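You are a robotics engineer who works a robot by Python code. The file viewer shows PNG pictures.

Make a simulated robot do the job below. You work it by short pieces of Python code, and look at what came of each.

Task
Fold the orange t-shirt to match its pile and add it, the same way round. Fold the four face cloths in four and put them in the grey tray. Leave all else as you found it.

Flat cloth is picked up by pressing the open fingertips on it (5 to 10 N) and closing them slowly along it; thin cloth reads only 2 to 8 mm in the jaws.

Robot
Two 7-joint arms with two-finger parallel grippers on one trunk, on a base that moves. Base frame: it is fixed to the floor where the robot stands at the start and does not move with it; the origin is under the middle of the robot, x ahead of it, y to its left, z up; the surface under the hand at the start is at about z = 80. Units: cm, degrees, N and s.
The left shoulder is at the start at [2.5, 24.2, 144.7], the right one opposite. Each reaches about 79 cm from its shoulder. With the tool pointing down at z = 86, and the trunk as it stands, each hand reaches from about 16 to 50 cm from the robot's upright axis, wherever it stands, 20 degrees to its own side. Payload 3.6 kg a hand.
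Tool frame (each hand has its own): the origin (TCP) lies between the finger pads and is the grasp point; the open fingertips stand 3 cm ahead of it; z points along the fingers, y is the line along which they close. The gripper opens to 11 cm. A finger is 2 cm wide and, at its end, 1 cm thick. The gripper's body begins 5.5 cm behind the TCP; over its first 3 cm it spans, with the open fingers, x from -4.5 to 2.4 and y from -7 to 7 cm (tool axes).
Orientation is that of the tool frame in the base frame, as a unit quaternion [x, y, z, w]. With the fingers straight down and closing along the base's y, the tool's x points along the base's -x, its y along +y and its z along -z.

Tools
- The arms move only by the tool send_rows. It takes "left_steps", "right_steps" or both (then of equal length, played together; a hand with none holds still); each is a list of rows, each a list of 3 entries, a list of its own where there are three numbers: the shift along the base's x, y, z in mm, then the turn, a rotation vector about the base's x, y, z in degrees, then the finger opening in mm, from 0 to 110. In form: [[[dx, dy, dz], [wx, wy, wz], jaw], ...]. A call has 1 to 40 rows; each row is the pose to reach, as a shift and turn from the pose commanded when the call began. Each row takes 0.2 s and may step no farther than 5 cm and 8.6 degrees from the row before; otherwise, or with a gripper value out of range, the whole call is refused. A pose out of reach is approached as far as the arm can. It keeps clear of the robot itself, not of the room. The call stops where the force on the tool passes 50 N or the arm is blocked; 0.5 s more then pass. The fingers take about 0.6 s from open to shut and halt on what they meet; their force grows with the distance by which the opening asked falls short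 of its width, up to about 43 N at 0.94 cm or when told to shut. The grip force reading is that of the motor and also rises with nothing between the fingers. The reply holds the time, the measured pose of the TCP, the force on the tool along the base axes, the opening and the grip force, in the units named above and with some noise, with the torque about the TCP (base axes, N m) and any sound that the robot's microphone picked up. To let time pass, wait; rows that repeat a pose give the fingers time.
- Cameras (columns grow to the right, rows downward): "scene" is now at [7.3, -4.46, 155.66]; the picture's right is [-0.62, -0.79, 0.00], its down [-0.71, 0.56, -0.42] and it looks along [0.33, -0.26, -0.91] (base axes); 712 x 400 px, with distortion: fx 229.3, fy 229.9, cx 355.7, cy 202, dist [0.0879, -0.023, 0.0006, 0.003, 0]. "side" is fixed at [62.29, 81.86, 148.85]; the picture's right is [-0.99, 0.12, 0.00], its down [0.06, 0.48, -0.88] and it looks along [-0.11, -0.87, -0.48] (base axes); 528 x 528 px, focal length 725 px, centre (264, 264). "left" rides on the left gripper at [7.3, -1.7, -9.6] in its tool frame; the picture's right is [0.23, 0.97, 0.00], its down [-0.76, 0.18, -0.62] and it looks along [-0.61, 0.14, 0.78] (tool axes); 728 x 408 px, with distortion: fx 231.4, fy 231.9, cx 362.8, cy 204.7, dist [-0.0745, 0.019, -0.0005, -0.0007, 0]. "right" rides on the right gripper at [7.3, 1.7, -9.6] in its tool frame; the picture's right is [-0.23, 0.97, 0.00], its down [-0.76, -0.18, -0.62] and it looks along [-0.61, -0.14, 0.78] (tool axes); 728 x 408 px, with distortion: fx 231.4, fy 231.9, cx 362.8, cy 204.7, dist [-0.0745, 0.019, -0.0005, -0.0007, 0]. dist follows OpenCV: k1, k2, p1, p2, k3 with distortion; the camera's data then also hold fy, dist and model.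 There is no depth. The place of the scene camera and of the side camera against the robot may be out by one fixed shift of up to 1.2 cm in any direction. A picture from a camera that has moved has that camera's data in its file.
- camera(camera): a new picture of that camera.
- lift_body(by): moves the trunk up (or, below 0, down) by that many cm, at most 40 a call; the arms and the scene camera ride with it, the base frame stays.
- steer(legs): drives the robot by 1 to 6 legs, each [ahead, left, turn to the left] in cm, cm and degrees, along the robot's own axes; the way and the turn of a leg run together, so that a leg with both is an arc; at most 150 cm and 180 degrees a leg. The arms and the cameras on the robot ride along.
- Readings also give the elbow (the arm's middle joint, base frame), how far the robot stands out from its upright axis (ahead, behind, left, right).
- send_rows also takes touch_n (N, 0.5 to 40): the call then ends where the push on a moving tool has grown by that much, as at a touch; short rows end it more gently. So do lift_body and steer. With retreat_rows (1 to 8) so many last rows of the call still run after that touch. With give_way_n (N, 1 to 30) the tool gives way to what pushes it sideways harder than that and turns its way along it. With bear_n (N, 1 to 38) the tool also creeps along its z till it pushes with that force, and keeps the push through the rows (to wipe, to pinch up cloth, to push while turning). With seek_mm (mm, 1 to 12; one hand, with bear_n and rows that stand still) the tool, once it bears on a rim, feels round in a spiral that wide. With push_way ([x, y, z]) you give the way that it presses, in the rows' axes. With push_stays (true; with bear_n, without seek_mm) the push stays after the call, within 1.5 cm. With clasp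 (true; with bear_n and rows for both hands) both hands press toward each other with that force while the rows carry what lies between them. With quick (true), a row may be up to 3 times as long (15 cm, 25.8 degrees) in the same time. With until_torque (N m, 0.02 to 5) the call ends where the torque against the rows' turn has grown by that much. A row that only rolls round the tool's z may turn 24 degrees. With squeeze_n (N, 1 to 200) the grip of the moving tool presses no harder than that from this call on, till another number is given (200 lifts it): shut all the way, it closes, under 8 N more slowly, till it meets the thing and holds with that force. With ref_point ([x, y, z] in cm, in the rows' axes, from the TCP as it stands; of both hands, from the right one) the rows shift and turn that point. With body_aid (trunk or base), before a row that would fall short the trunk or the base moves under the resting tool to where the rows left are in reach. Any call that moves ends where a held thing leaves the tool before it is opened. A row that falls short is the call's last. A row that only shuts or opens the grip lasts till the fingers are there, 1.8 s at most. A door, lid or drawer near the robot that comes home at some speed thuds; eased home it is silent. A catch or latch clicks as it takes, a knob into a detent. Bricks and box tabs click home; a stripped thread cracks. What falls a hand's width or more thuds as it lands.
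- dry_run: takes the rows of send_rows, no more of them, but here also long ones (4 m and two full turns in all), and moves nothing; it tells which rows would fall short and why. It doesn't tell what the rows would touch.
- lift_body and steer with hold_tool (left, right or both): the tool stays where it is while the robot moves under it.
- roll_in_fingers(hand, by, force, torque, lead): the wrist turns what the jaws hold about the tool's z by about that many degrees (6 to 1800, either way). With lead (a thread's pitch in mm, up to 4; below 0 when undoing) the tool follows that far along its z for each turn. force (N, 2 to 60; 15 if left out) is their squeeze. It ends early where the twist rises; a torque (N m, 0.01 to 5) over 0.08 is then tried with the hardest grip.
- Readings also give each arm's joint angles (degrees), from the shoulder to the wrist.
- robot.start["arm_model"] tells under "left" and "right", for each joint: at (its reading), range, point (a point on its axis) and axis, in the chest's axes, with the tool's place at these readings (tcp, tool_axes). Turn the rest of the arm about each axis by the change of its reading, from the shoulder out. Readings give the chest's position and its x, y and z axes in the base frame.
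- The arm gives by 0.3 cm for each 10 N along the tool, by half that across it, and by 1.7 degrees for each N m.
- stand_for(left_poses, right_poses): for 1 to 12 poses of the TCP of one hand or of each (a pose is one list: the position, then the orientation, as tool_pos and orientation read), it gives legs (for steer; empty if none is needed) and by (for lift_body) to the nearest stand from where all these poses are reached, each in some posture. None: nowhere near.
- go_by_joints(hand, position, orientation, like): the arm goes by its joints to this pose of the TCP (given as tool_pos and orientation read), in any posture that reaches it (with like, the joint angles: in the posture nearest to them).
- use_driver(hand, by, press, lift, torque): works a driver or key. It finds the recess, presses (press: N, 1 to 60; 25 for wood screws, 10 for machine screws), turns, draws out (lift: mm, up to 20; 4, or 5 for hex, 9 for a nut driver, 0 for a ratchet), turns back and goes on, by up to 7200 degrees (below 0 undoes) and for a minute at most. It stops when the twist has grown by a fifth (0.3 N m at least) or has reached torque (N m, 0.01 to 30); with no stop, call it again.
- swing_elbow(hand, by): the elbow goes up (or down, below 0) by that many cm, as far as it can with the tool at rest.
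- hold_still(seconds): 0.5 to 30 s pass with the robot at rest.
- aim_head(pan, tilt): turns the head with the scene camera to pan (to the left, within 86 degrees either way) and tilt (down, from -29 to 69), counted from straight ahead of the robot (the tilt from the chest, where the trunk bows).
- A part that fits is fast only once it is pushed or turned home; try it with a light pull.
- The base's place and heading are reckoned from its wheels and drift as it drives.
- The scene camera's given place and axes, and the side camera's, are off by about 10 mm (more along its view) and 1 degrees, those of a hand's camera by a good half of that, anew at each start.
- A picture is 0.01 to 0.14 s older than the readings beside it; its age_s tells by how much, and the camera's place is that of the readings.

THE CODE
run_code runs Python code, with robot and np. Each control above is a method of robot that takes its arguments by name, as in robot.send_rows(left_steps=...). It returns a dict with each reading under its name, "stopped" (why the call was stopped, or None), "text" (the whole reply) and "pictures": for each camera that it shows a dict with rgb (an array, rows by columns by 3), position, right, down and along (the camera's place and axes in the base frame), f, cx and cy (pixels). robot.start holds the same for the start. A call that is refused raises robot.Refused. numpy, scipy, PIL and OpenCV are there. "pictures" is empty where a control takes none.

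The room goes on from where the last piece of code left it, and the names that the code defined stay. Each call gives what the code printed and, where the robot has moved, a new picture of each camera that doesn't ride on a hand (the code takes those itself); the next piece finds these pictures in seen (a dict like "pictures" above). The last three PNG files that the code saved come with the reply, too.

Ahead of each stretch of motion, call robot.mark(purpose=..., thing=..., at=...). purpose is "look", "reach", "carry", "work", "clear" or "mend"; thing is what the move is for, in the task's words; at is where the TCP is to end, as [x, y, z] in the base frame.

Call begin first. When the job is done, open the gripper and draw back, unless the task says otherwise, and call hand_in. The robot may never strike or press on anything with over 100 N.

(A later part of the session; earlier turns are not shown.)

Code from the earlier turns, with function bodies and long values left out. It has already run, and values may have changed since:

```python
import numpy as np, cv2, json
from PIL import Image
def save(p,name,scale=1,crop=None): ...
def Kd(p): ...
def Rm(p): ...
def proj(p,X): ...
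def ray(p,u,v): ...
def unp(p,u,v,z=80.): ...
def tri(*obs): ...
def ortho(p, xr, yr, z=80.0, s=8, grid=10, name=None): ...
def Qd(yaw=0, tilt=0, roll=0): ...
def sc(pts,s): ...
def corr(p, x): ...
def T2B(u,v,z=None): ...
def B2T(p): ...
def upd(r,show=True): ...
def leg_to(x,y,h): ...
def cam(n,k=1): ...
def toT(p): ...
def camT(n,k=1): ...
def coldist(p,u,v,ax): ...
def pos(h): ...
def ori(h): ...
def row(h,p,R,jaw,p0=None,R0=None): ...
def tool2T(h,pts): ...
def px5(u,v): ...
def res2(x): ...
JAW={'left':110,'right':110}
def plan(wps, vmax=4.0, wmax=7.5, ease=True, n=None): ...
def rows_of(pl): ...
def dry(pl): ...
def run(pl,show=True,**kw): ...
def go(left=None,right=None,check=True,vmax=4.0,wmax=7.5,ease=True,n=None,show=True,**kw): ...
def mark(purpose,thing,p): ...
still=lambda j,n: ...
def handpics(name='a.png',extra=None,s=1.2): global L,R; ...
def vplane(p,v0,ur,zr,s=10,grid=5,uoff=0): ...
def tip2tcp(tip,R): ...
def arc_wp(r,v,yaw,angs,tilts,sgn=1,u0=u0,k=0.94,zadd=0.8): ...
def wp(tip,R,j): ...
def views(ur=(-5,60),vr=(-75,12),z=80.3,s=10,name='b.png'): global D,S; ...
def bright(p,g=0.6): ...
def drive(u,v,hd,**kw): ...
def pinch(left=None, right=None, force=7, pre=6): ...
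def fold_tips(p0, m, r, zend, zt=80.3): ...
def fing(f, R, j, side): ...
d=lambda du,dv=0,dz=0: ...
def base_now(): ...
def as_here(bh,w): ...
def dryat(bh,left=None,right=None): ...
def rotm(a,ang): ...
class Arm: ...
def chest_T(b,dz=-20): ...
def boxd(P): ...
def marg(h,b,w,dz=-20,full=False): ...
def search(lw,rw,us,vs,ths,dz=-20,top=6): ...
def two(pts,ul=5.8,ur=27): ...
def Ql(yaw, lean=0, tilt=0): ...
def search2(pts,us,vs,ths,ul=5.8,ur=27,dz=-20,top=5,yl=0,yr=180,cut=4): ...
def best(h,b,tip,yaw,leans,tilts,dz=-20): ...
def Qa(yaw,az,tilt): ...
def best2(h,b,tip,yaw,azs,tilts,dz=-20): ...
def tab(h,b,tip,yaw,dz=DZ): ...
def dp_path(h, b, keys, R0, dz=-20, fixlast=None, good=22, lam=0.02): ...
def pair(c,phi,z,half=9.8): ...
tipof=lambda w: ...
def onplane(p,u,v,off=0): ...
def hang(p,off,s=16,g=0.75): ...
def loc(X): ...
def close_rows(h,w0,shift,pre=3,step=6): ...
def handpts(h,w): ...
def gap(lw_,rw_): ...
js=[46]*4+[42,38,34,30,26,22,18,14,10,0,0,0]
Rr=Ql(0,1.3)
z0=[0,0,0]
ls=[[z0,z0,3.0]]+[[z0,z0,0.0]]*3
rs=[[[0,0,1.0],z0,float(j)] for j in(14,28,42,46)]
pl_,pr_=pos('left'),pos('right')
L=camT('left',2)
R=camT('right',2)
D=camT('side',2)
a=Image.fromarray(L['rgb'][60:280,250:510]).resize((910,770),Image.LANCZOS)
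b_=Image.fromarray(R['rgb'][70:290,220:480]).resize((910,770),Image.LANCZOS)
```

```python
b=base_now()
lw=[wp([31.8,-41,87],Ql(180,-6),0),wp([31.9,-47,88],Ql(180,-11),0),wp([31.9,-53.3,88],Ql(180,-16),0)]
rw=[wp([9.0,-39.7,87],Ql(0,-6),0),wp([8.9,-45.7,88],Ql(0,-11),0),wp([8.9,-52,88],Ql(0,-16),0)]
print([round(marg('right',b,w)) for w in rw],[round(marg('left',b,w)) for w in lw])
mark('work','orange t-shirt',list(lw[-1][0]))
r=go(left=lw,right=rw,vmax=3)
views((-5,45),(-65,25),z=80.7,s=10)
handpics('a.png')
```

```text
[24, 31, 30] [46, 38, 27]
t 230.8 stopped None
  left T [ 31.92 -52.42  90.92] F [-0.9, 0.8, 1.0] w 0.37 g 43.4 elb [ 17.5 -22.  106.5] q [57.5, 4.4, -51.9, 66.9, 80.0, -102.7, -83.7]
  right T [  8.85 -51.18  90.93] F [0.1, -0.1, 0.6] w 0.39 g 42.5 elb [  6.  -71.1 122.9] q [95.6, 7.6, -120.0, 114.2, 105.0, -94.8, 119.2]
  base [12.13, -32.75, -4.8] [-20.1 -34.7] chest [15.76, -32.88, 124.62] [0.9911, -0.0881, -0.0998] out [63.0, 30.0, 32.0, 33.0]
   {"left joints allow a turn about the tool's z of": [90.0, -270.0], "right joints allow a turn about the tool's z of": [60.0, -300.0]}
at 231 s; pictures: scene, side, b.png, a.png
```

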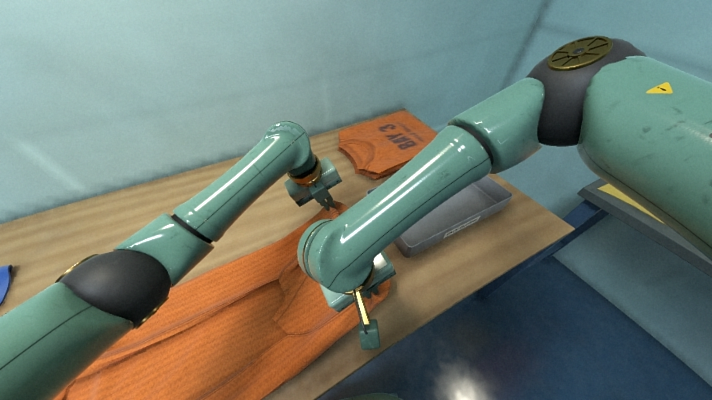

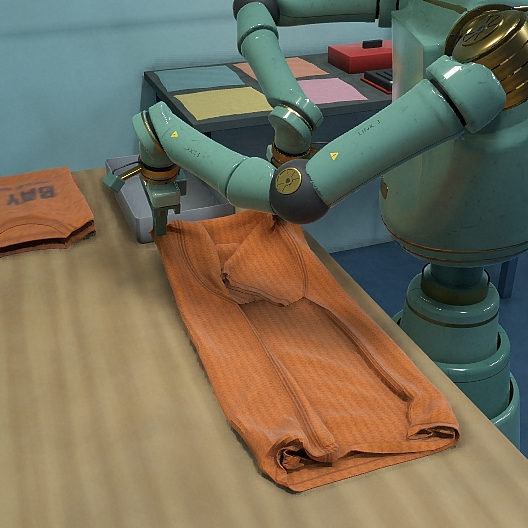

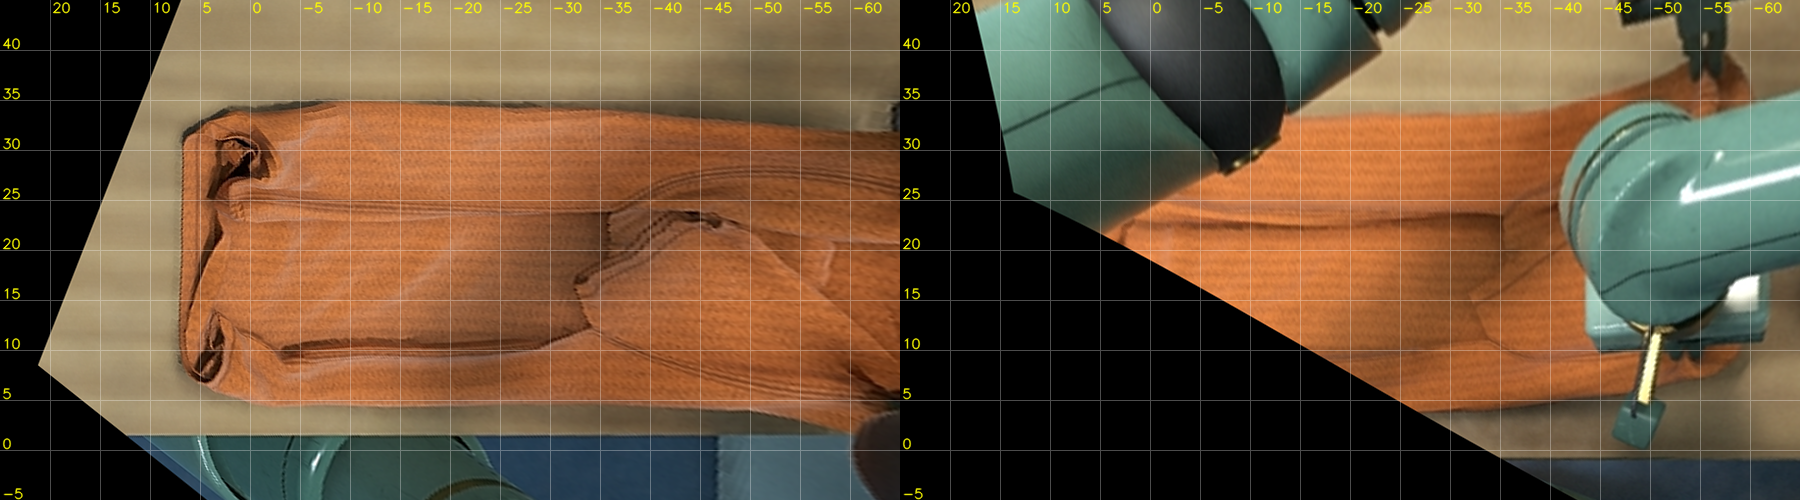

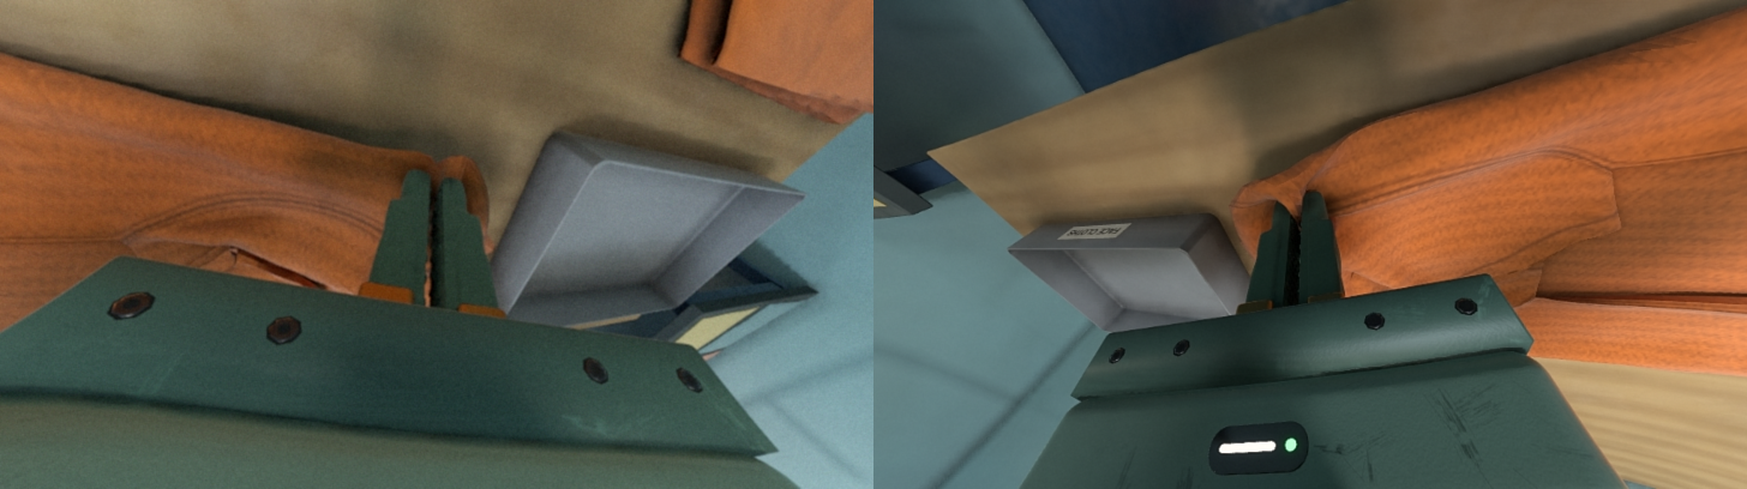

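```python
D=camT('side',4)
save(D,'a.png',6,crop=(220,380,470,500))
save(D,'b.png',7,crop=(0,155,130,265))
```

```text
at 231 s; pictures: a.png, b.png
```

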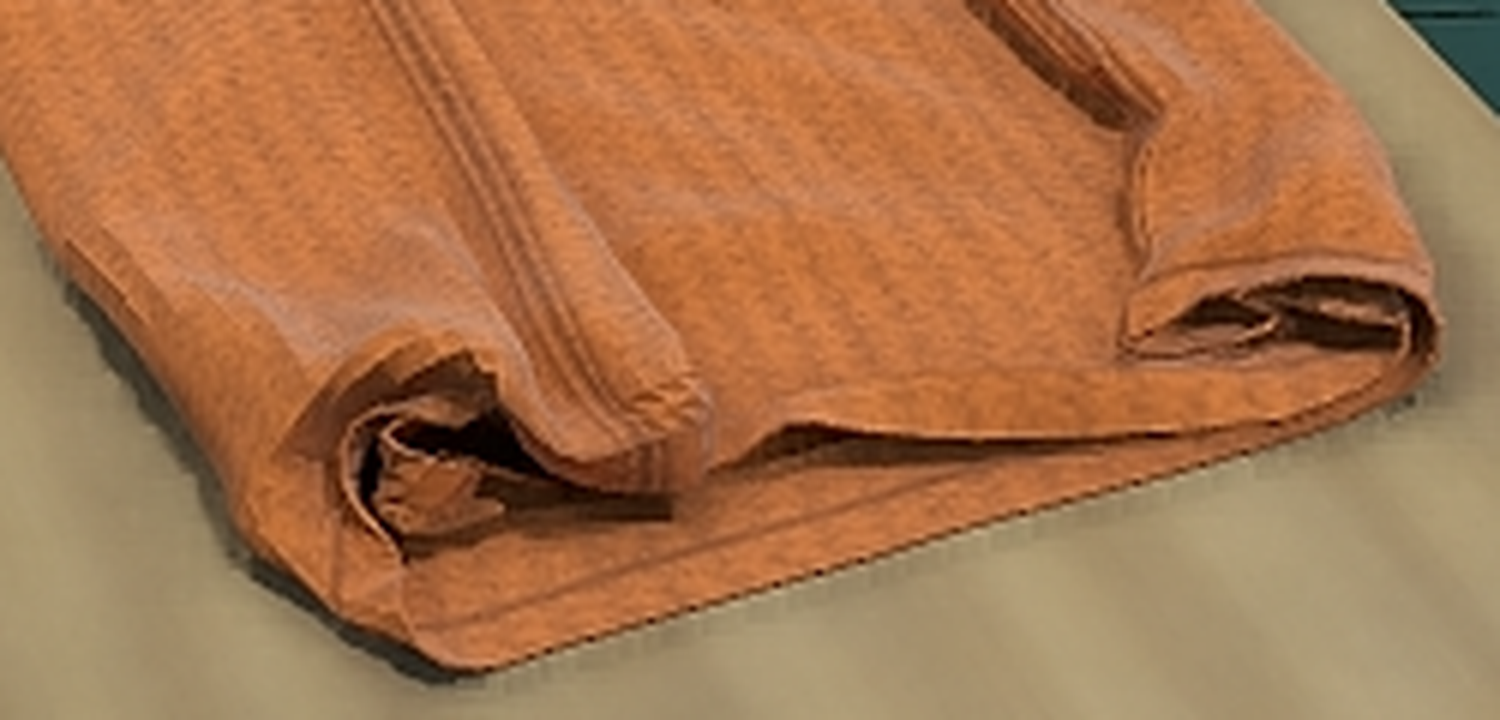

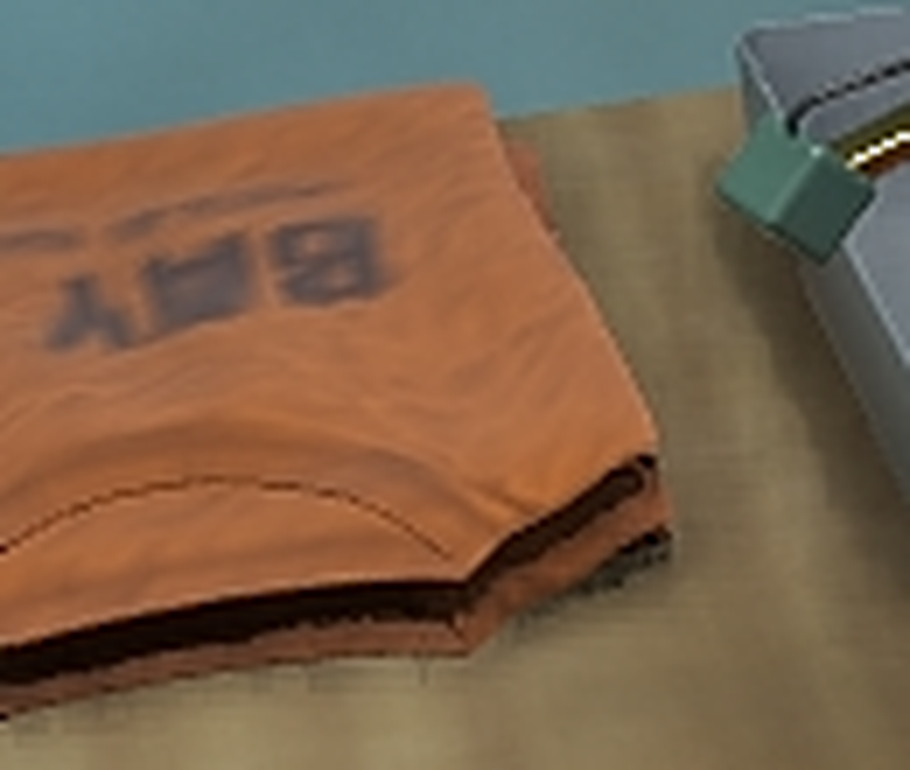

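```python
b=base_now()
lw=[wp([31.8,-49.5,93.5],Ql(180,-12),0),wp([31.7,-44.2,98.8],Ql(180,-6),0)]
rw=[wp([8.9,-48.4,93.2],Ql(0,-12),0),wp([8.8,-43.4,98.0],Ql(0,-6),0)]
print([round(marg('right',b,w)) for w in rw],[round(marg('left',b,w)) for w in lw])
b2=(b[0],b[1]+32.5,b[2])
for l in(-10,0,10): print(l,round(marg('left',b2,wp([31.4,3.4,84],Ql(180,l),0))),round(marg('right',b2,wp([8.7,2.1,83.6],Ql(0,l),0))))
mark('work','orange t-shirt',[31.4,3.4,87])
r=go(left=lw,right=rw,vmax=3.2,show=False)
D0=camT('side')
r=drive(b[0],b[1]+32.5,b[2])
D=camT('side')
Image.fromarray(np.hstack([D0['rgb'],D['rgb']])).resize((1690,845),Image.LANCZOS).save('c.png')
handpics('a.png')
```

```text
[28, 26] [38, 47]
-10 48 5
0 50 12
10 53 19
leg [-10.7  30.7   0. ]
t 236.2 stopped None
  left T [ 31.8 -12.2 101.7] F [-0.9, 0.5, 0.9] w 0.37 g 42.9 elb [ 21.8  15.6 111.8] q [67.9, 17.5, -55.3, 86.1, 110.5, -132.7, -56.1]
  right T [  8.95 -11.41 100.9 ] F [0.2, -0.6, 0.1] w 0.39 g 43.3 elb [  6.9 -37.  128.5] q [104.4, 3.4, -105.9, 116.1, 119.6, -93.7, 119.7]
  base [4.3, -2.18, -4.8] [-20.1  -3.2] chest [8.01, -2.25, 124.69] [0.9913, -0.0857, -0.0997] out [61.0, 30.0, 39.0, 30.0]
at 237 s; pictures: scene, side, c.png, a.png
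```

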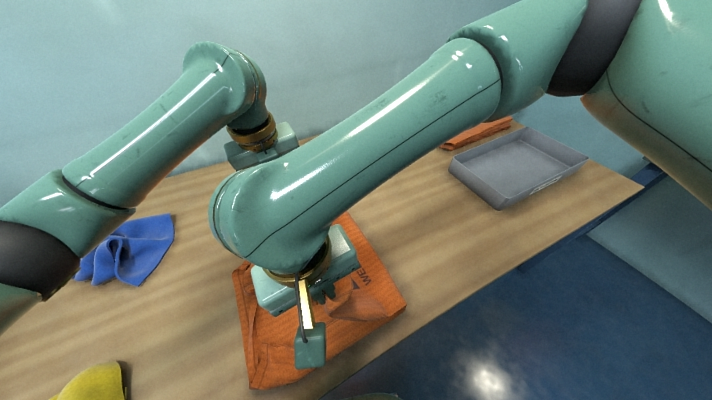

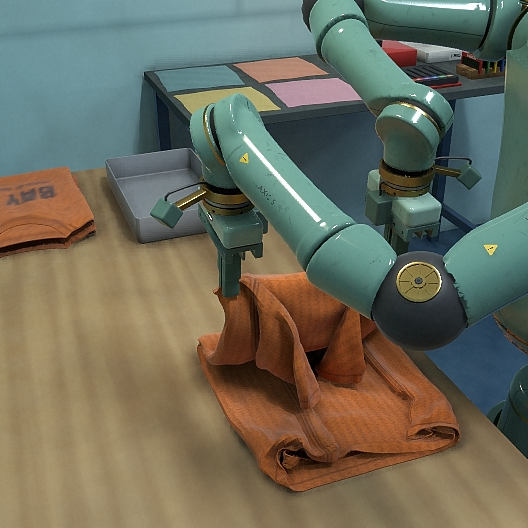

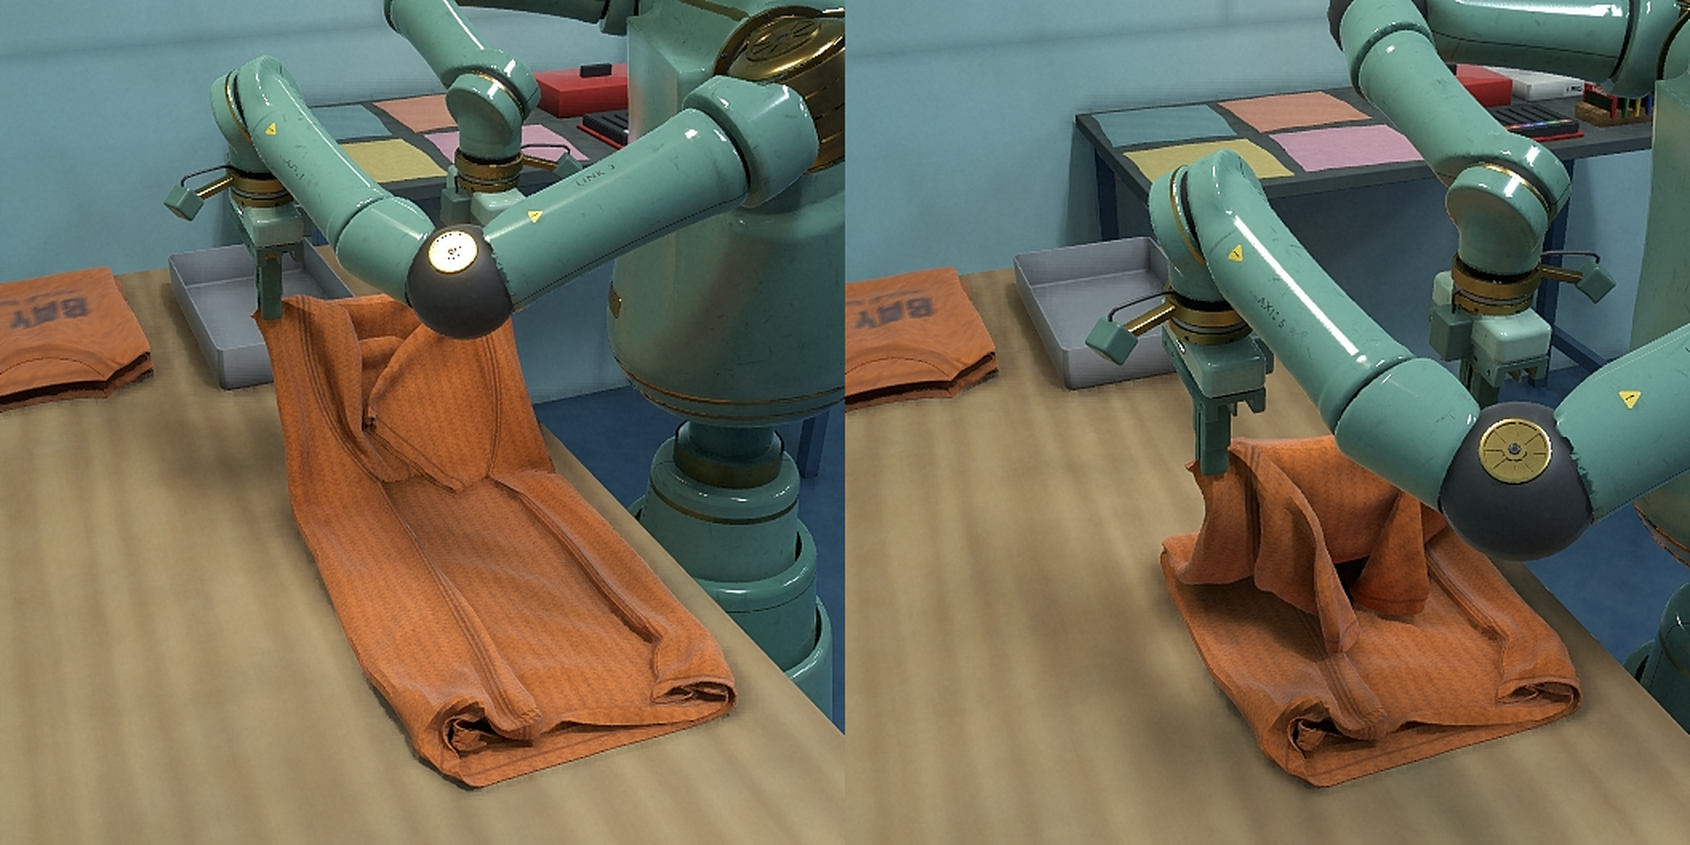

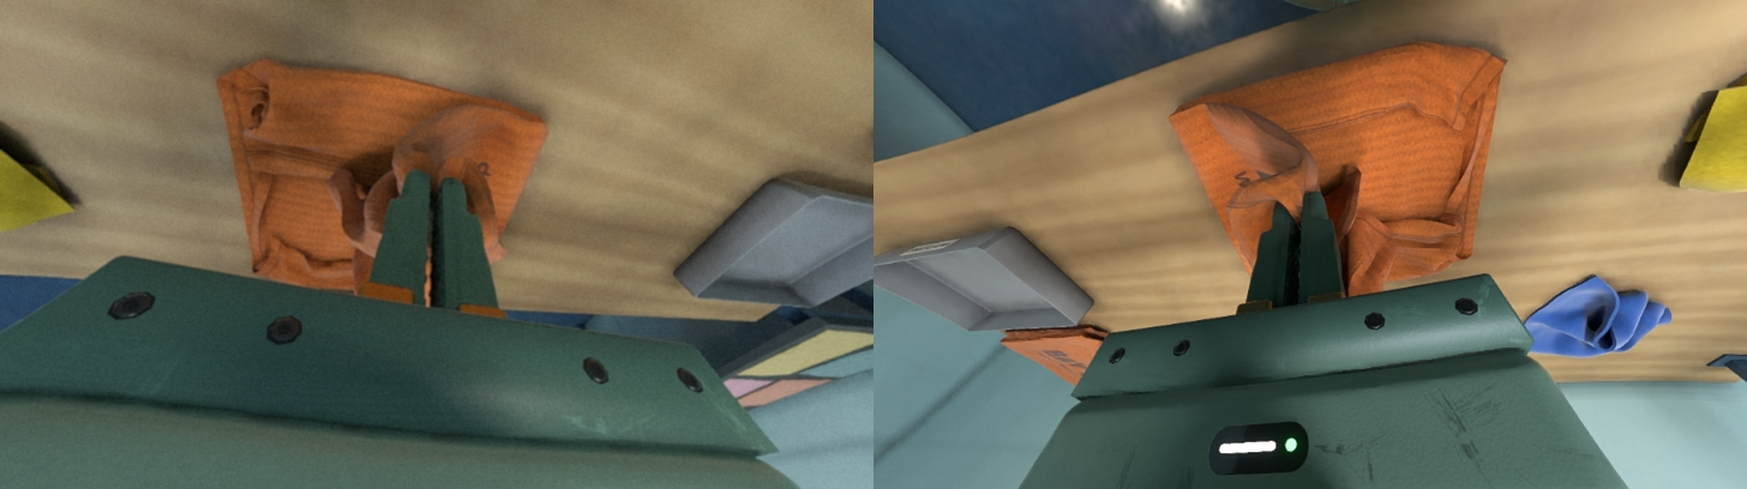

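```python
L=camT('left',2); R=camT('right',2)
a=ortho(L,(-2,42),(-35,20),z=81.2,s=14,grid=5); b_=ortho(R,(-2,42),(-35,20),z=81.2,s=14,grid=5)
Image.fromarray(np.hstack([a,b_])).save('c.png')
b=base_now()
lw=[wp([31.6,-7.8,95.2],Ql(180,-4),0),wp([31.5,-4.0,91.3],Ql(180,-2),0),wp([31.4,0.5,87.0],Ql(180,0),0),wp([31.4,2.6,84.6],Ql(180,0),0)]
rw=[wp([8.8,-8.2,94.6],Ql(0,-4),0),wp([8.7,-5.0,90.8],Ql(0,-2),0),wp([8.6,-0.7,86.6],Ql(0,0),0),wp([8.6,1.3,84.2],Ql(0,2),0)]
print([round(marg('right',b,w)) for w in rw],[round(marg('left',b,w)) for w in lw])
r=go(left=lw,right=rw,vmax=2.6)
views((-5,45),(-45,25),z=81.5,s=11)
L=camT('left',2); R=camT('right',2)
handpics('a.png')
```

```text
[24, 20, 15, 13] [53, 50, 49, 50]
Traceback (most recent call last):
  File "code90", line 8, in <module>
    r=go(left=lw,right=rw,vmax=2.6)
  File "code10", line 76, in go
    if 'every row is in reach' not in t: raise RuntimeError(t)
                                         ^^^^^^^^^^^^^^^^^^^^^
RuntimeError: right hand would fall short: row 2, 3, 4, 5, 6, 7, 8, 9, 10 (row 2: the arm would meet the robot's body; short by 1.0 cm and 0.0 degrees; another posture of the arm reaches the last pose; with body_aid the robot looks for a place from which the rows are in reach)
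at 237 s; pictures: scene, side, c.png
```

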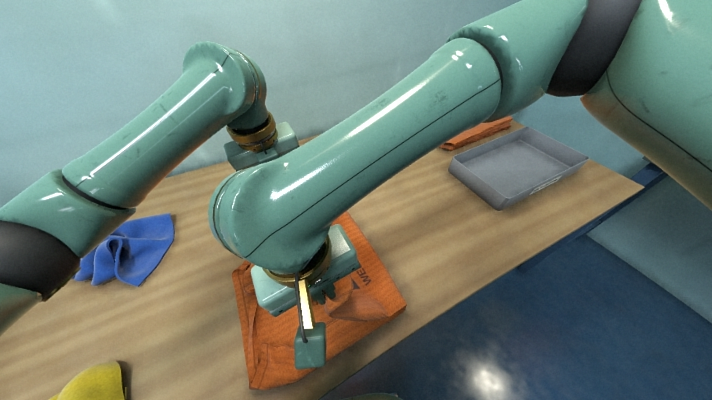

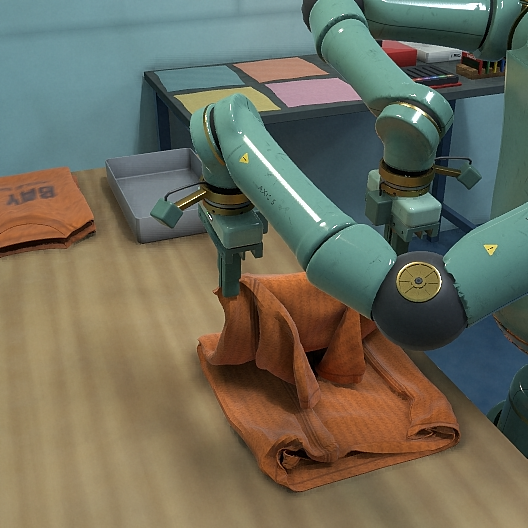

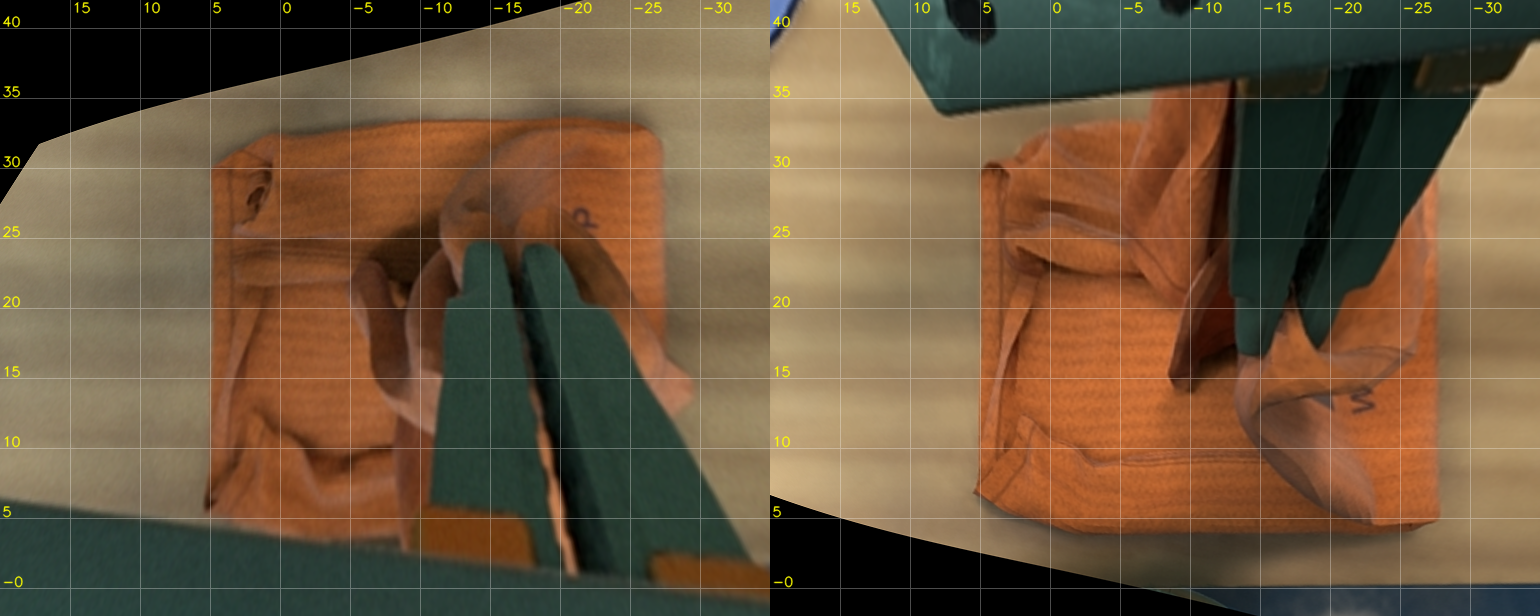

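```python
tipsR=[[8.8,-8.2,94.6],[8.7,-5.0,90.8],[8.6,-0.7,86.6],[8.6,1.2,84.2]]
for leans,tilts in(((3,8,12,14),(0,0,0,0)),((2,5,8,10),(5,9,12,12)),((5,12,17,20),(3,6,8,8)),((0,0,0,0),(8,14,18,20))):
    rw=[wp(t,Ql(0,l,k),0) for t,l,k in zip(tipsR,leans,tilts)]
    print(leans,tilts,[round(marg('right',b,w)) for w in rw],dry(plan({'left':lw,'right':rw},2.6))[:200])
```

```text
(3, 8, 12, 14) (0, 0, 0, 0) [26, 24, 21, 20] every row is in reach
(2, 5, 8, 10) (5, 9, 12, 12) [21, 16, 11, 10] right hand would fall short: row 2, 3, 4, 5, 6, 7, 8, 9, 10 (row 2: the arm would meet the robot's body; short by 1.5 cm and 3.0 degrees; another posture of the arm reaches the last pose; with body_ai
(5, 12, 17, 20) (3, 6, 8, 8) [24, 20, 16, 15] right hand would fall short: row 2, 3, 4, 5, 6, 7, 8, 9, 10 (row 2: the arm would meet the robot's body; short by 1.0 cm and 3.0 degrees; another posture of the arm reaches the last pose; with body_ai
(0, 0, 0, 0) (8, 14, 18, 20) [19, 12, 5, 2] right hand would fall short: row 1, 2, 3, 4, 5, 6, 7, 8, 9, 10 (row 1: the arm would meet the robot's body; short by 0.3 cm and 1.0 degrees; the last pose is in reach with the trunk moved by 5.0 cm; w
at 237 s; pictures: scene, side
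```

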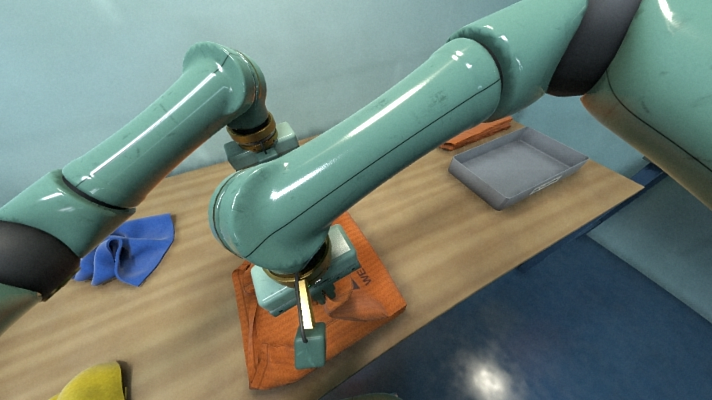

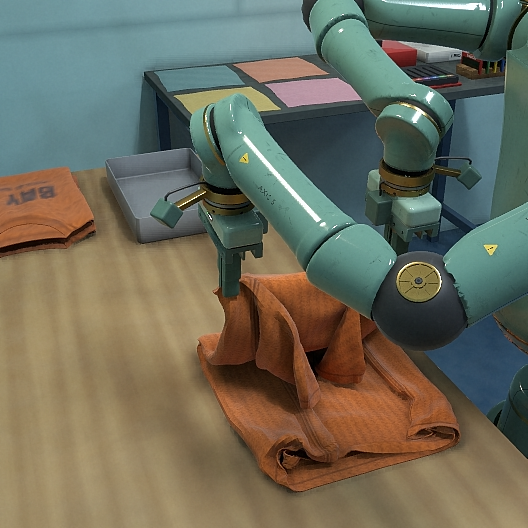

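```python
rw=[wp(t,Ql(0,l,0),0) for t,l in zip(tipsR,(3,8,12,14))]
r=go(left=lw,right=rw,vmax=2.6)
views((-5,45),(-45,25),z=81.5,s=11)
L=camT('left',2); R=camT('right',2)
handpics('a.png')
```

```text
t 240.2 stopped None
  left T [31.36  2.66 87.65] F [-1.0, 0.1, 1.6] w 0.37 g 43.2 elb [ 15.8  27.1 104.5] q [43.9, 34.6, -48.5, 95.7, 91.4, -121.0, -76.5]
  right T [ 8.58  0.49 87.11] F [0.4, -0.8, -0.1] w 0.39 g 43.0 elb [  3.  -32.3 107.2] q [62.6, -2.0, -97.3, 99.0, 84.8, -91.0, 110.5]
  base [4.31, -2.21, -4.8] [-20.1  -3.2] chest [7.96, -2.19, 124.66] [0.9914, -0.0857, -0.0993] out [56.0, 30.0, 48.0, 30.0]
   {"left joints allow a turn about the tool's z of": [90.0, -250.0], "right joints allow a turn about the tool's z of": [60.0, -280.0]}
at 241 s; pictures: scene, side, b.png, a.png
```

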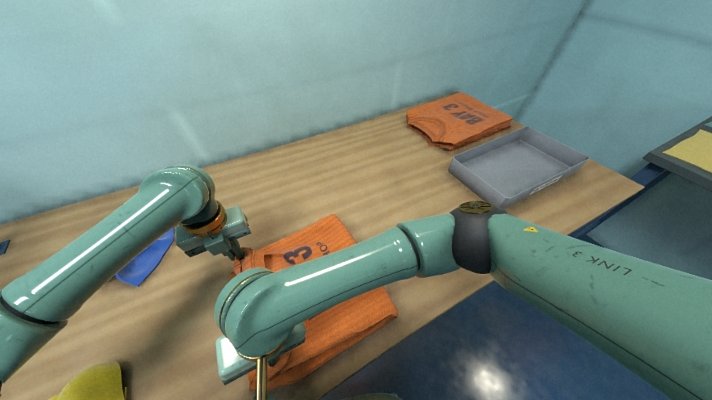

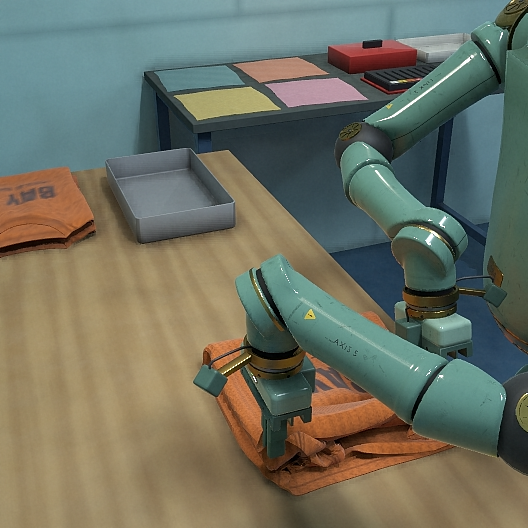

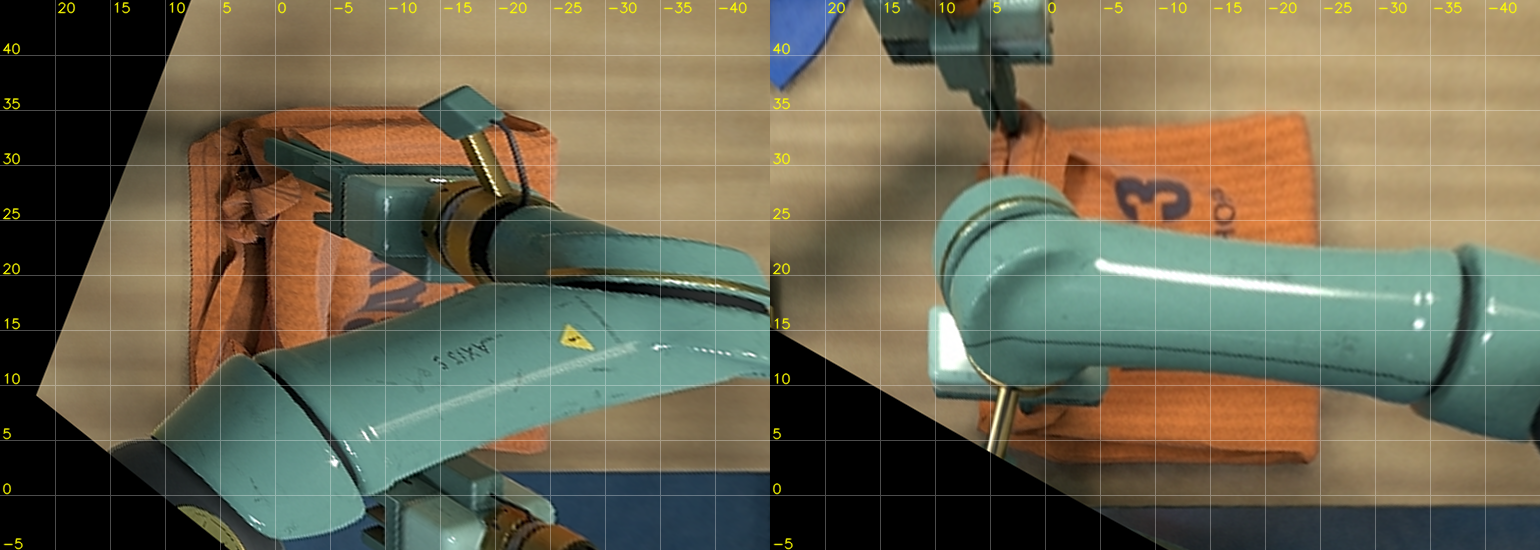

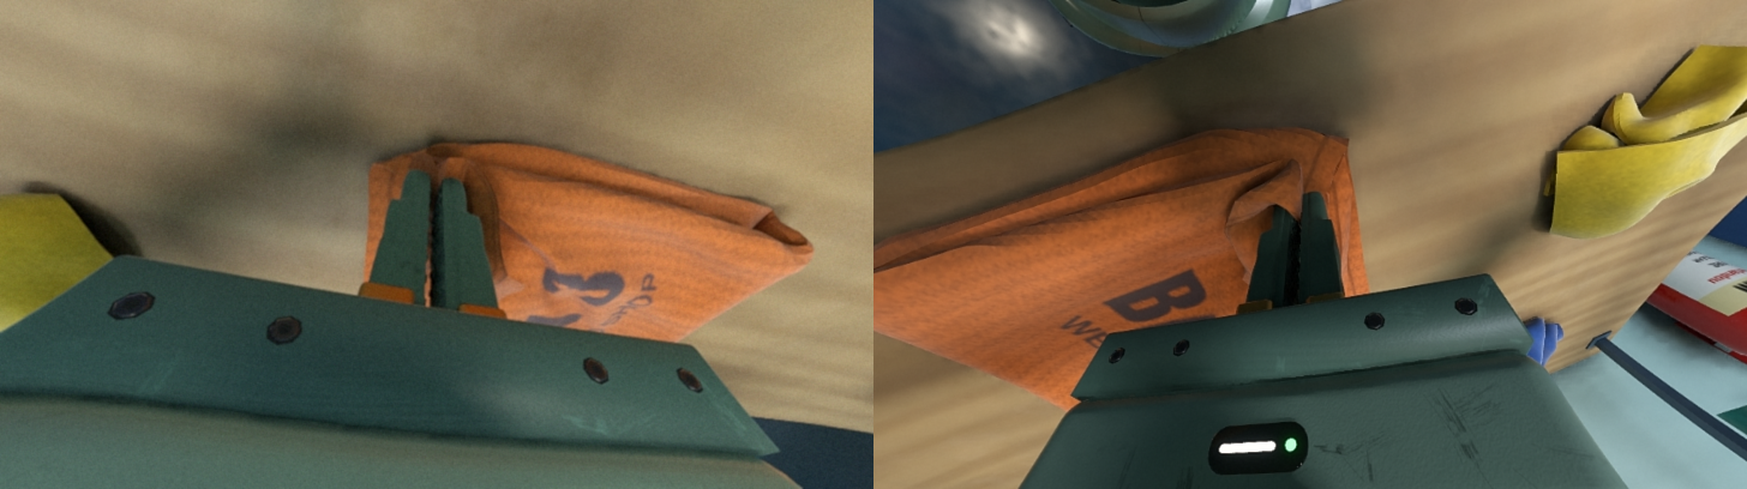

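```python
Rl=ori('left'); Rr=ori('right')
lw=[wp([31.5,3.0,82.9],Rl,0)]; rw=[wp([8.4,1.7,82.9],Rr,0)]
mark('clear','orange t-shirt',[31,-2,95])
r=go(left=lw,right=rw,n=3,show=False)
r=go(left=[wp([31.5,3.3,83.2],Rl,22)],right=[wp([8.4,2.0,83.2],Rr,22)],n=2,ease=False,show=False)
lw=[wp([31.5,4,87],Rl,26),wp([31,-3,94],Ql(180,8),30)]
rw=[wp([8.4,2.7,87],Ql(0,16),26),wp([9,-5,94],Ql(0,18),30)]
r=go(left=lw,right=rw,vmax=3.5)
L=camT('left',2); R=camT('right',2); D=camT('side',3)
a=ortho(L,(-2,42),(-35,20),z=82,s=14,grid=5); b_=ortho(R,(-2,42),(-35,20),z=82,s=14,grid=5)
Image.fromarray(np.hstack([a,b_])).save('c.png')
save(D,'b.png',5,crop=(190,300,490,510))
handpics('a.png')
```

```text
Traceback (most recent call last):
  File "code93", line 8, in <module>
    r=go(left=lw,right=rw,vmax=3.5)
  File "code10", line 76, in go
    if 'every row is in reach' not in t: raise RuntimeError(t)
                                         ^^^^^^^^^^^^^^^^^^^^^
RuntimeError: right hand would fall short: row 5 (row 5: the arm would meet the robot's body; short by 1.5 cm and 0.0 degrees; another posture of the arm reaches the last pose; with body_aid the robot looks for a place from which the rows are in reach)
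at 244 s; pictures: scene, side
```

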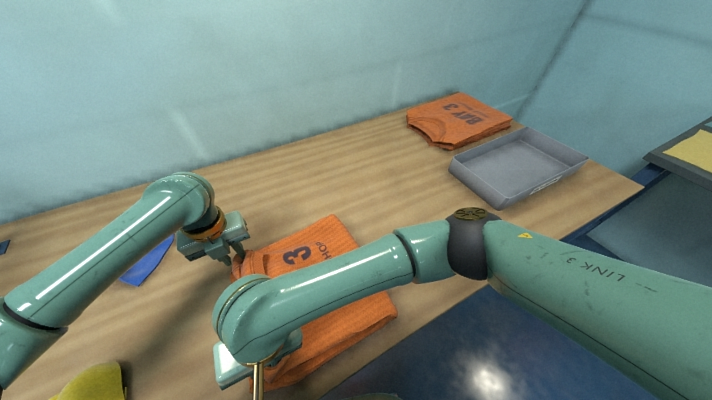

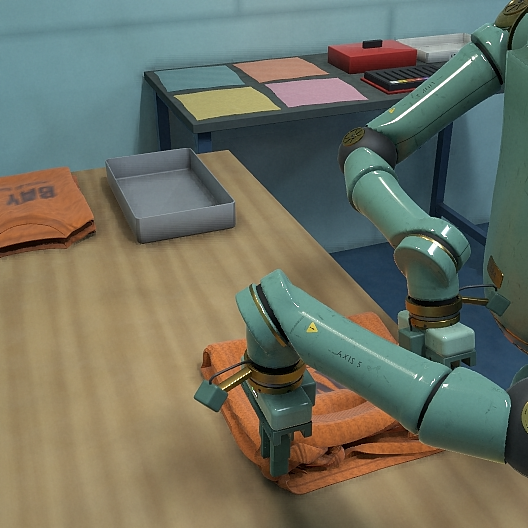

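```python
lw=[wp([31.5,4,87],Ql(180,2),26),wp([30,-3,93],Ql(180,8),30)]
rw=[wp([8.8,2.7,87],Ql(0,14),26),wp([12,-4,92.5],Ql(0,14),30)]
r=go(left=lw,right=rw,vmax=3.5)
L=camT('left',2); R=camT('right',2); D=camT('side',3)
a=ortho(L,(-2,42),(-35,20),z=82,s=14,grid=5); b_=ortho(R,(-2,42),(-35,20),z=82,s=14,grid=5)
Image.fromarray(np.hstack([a,b_])).save('c.png')
save(D,'b.png',5,crop=(190,300,490,510))
handpics('a.png')
```

```text
t 246.6 stopped None
  left T [29.95 -3.37 95.97] F [-1.0, 1.0, 1.6] w 2.88 g 0.0 elb [ 21.2  21.3 110.8] q [64.5, 28.0, -64.6, 94.9, 114.8, -139.0, -49.6]
  right T [11.97 -4.66 95.43] F [-0.2, -0.5, 0.1] w 2.99 g 0.0 elb [  4.5 -37.2 112.4] q [72.8, 5.5, -89.1, 106.6, 99.6, -97.6, 110.5]
  base [4.31, -2.21, -4.8] [-20.1  -3.2] chest [7.97, -2.2, 124.76] [0.9914, -0.0857, -0.0988] out [57.0, 30.0, 44.0, 31.0]
   {"left joints allow a turn about the tool's z of": [130.0, -240.0], "right joints allow a turn about the tool's z of": [60.0, -290.0]}
at 247 s; pictures: scene, side, c.png, b.png, a.png
```

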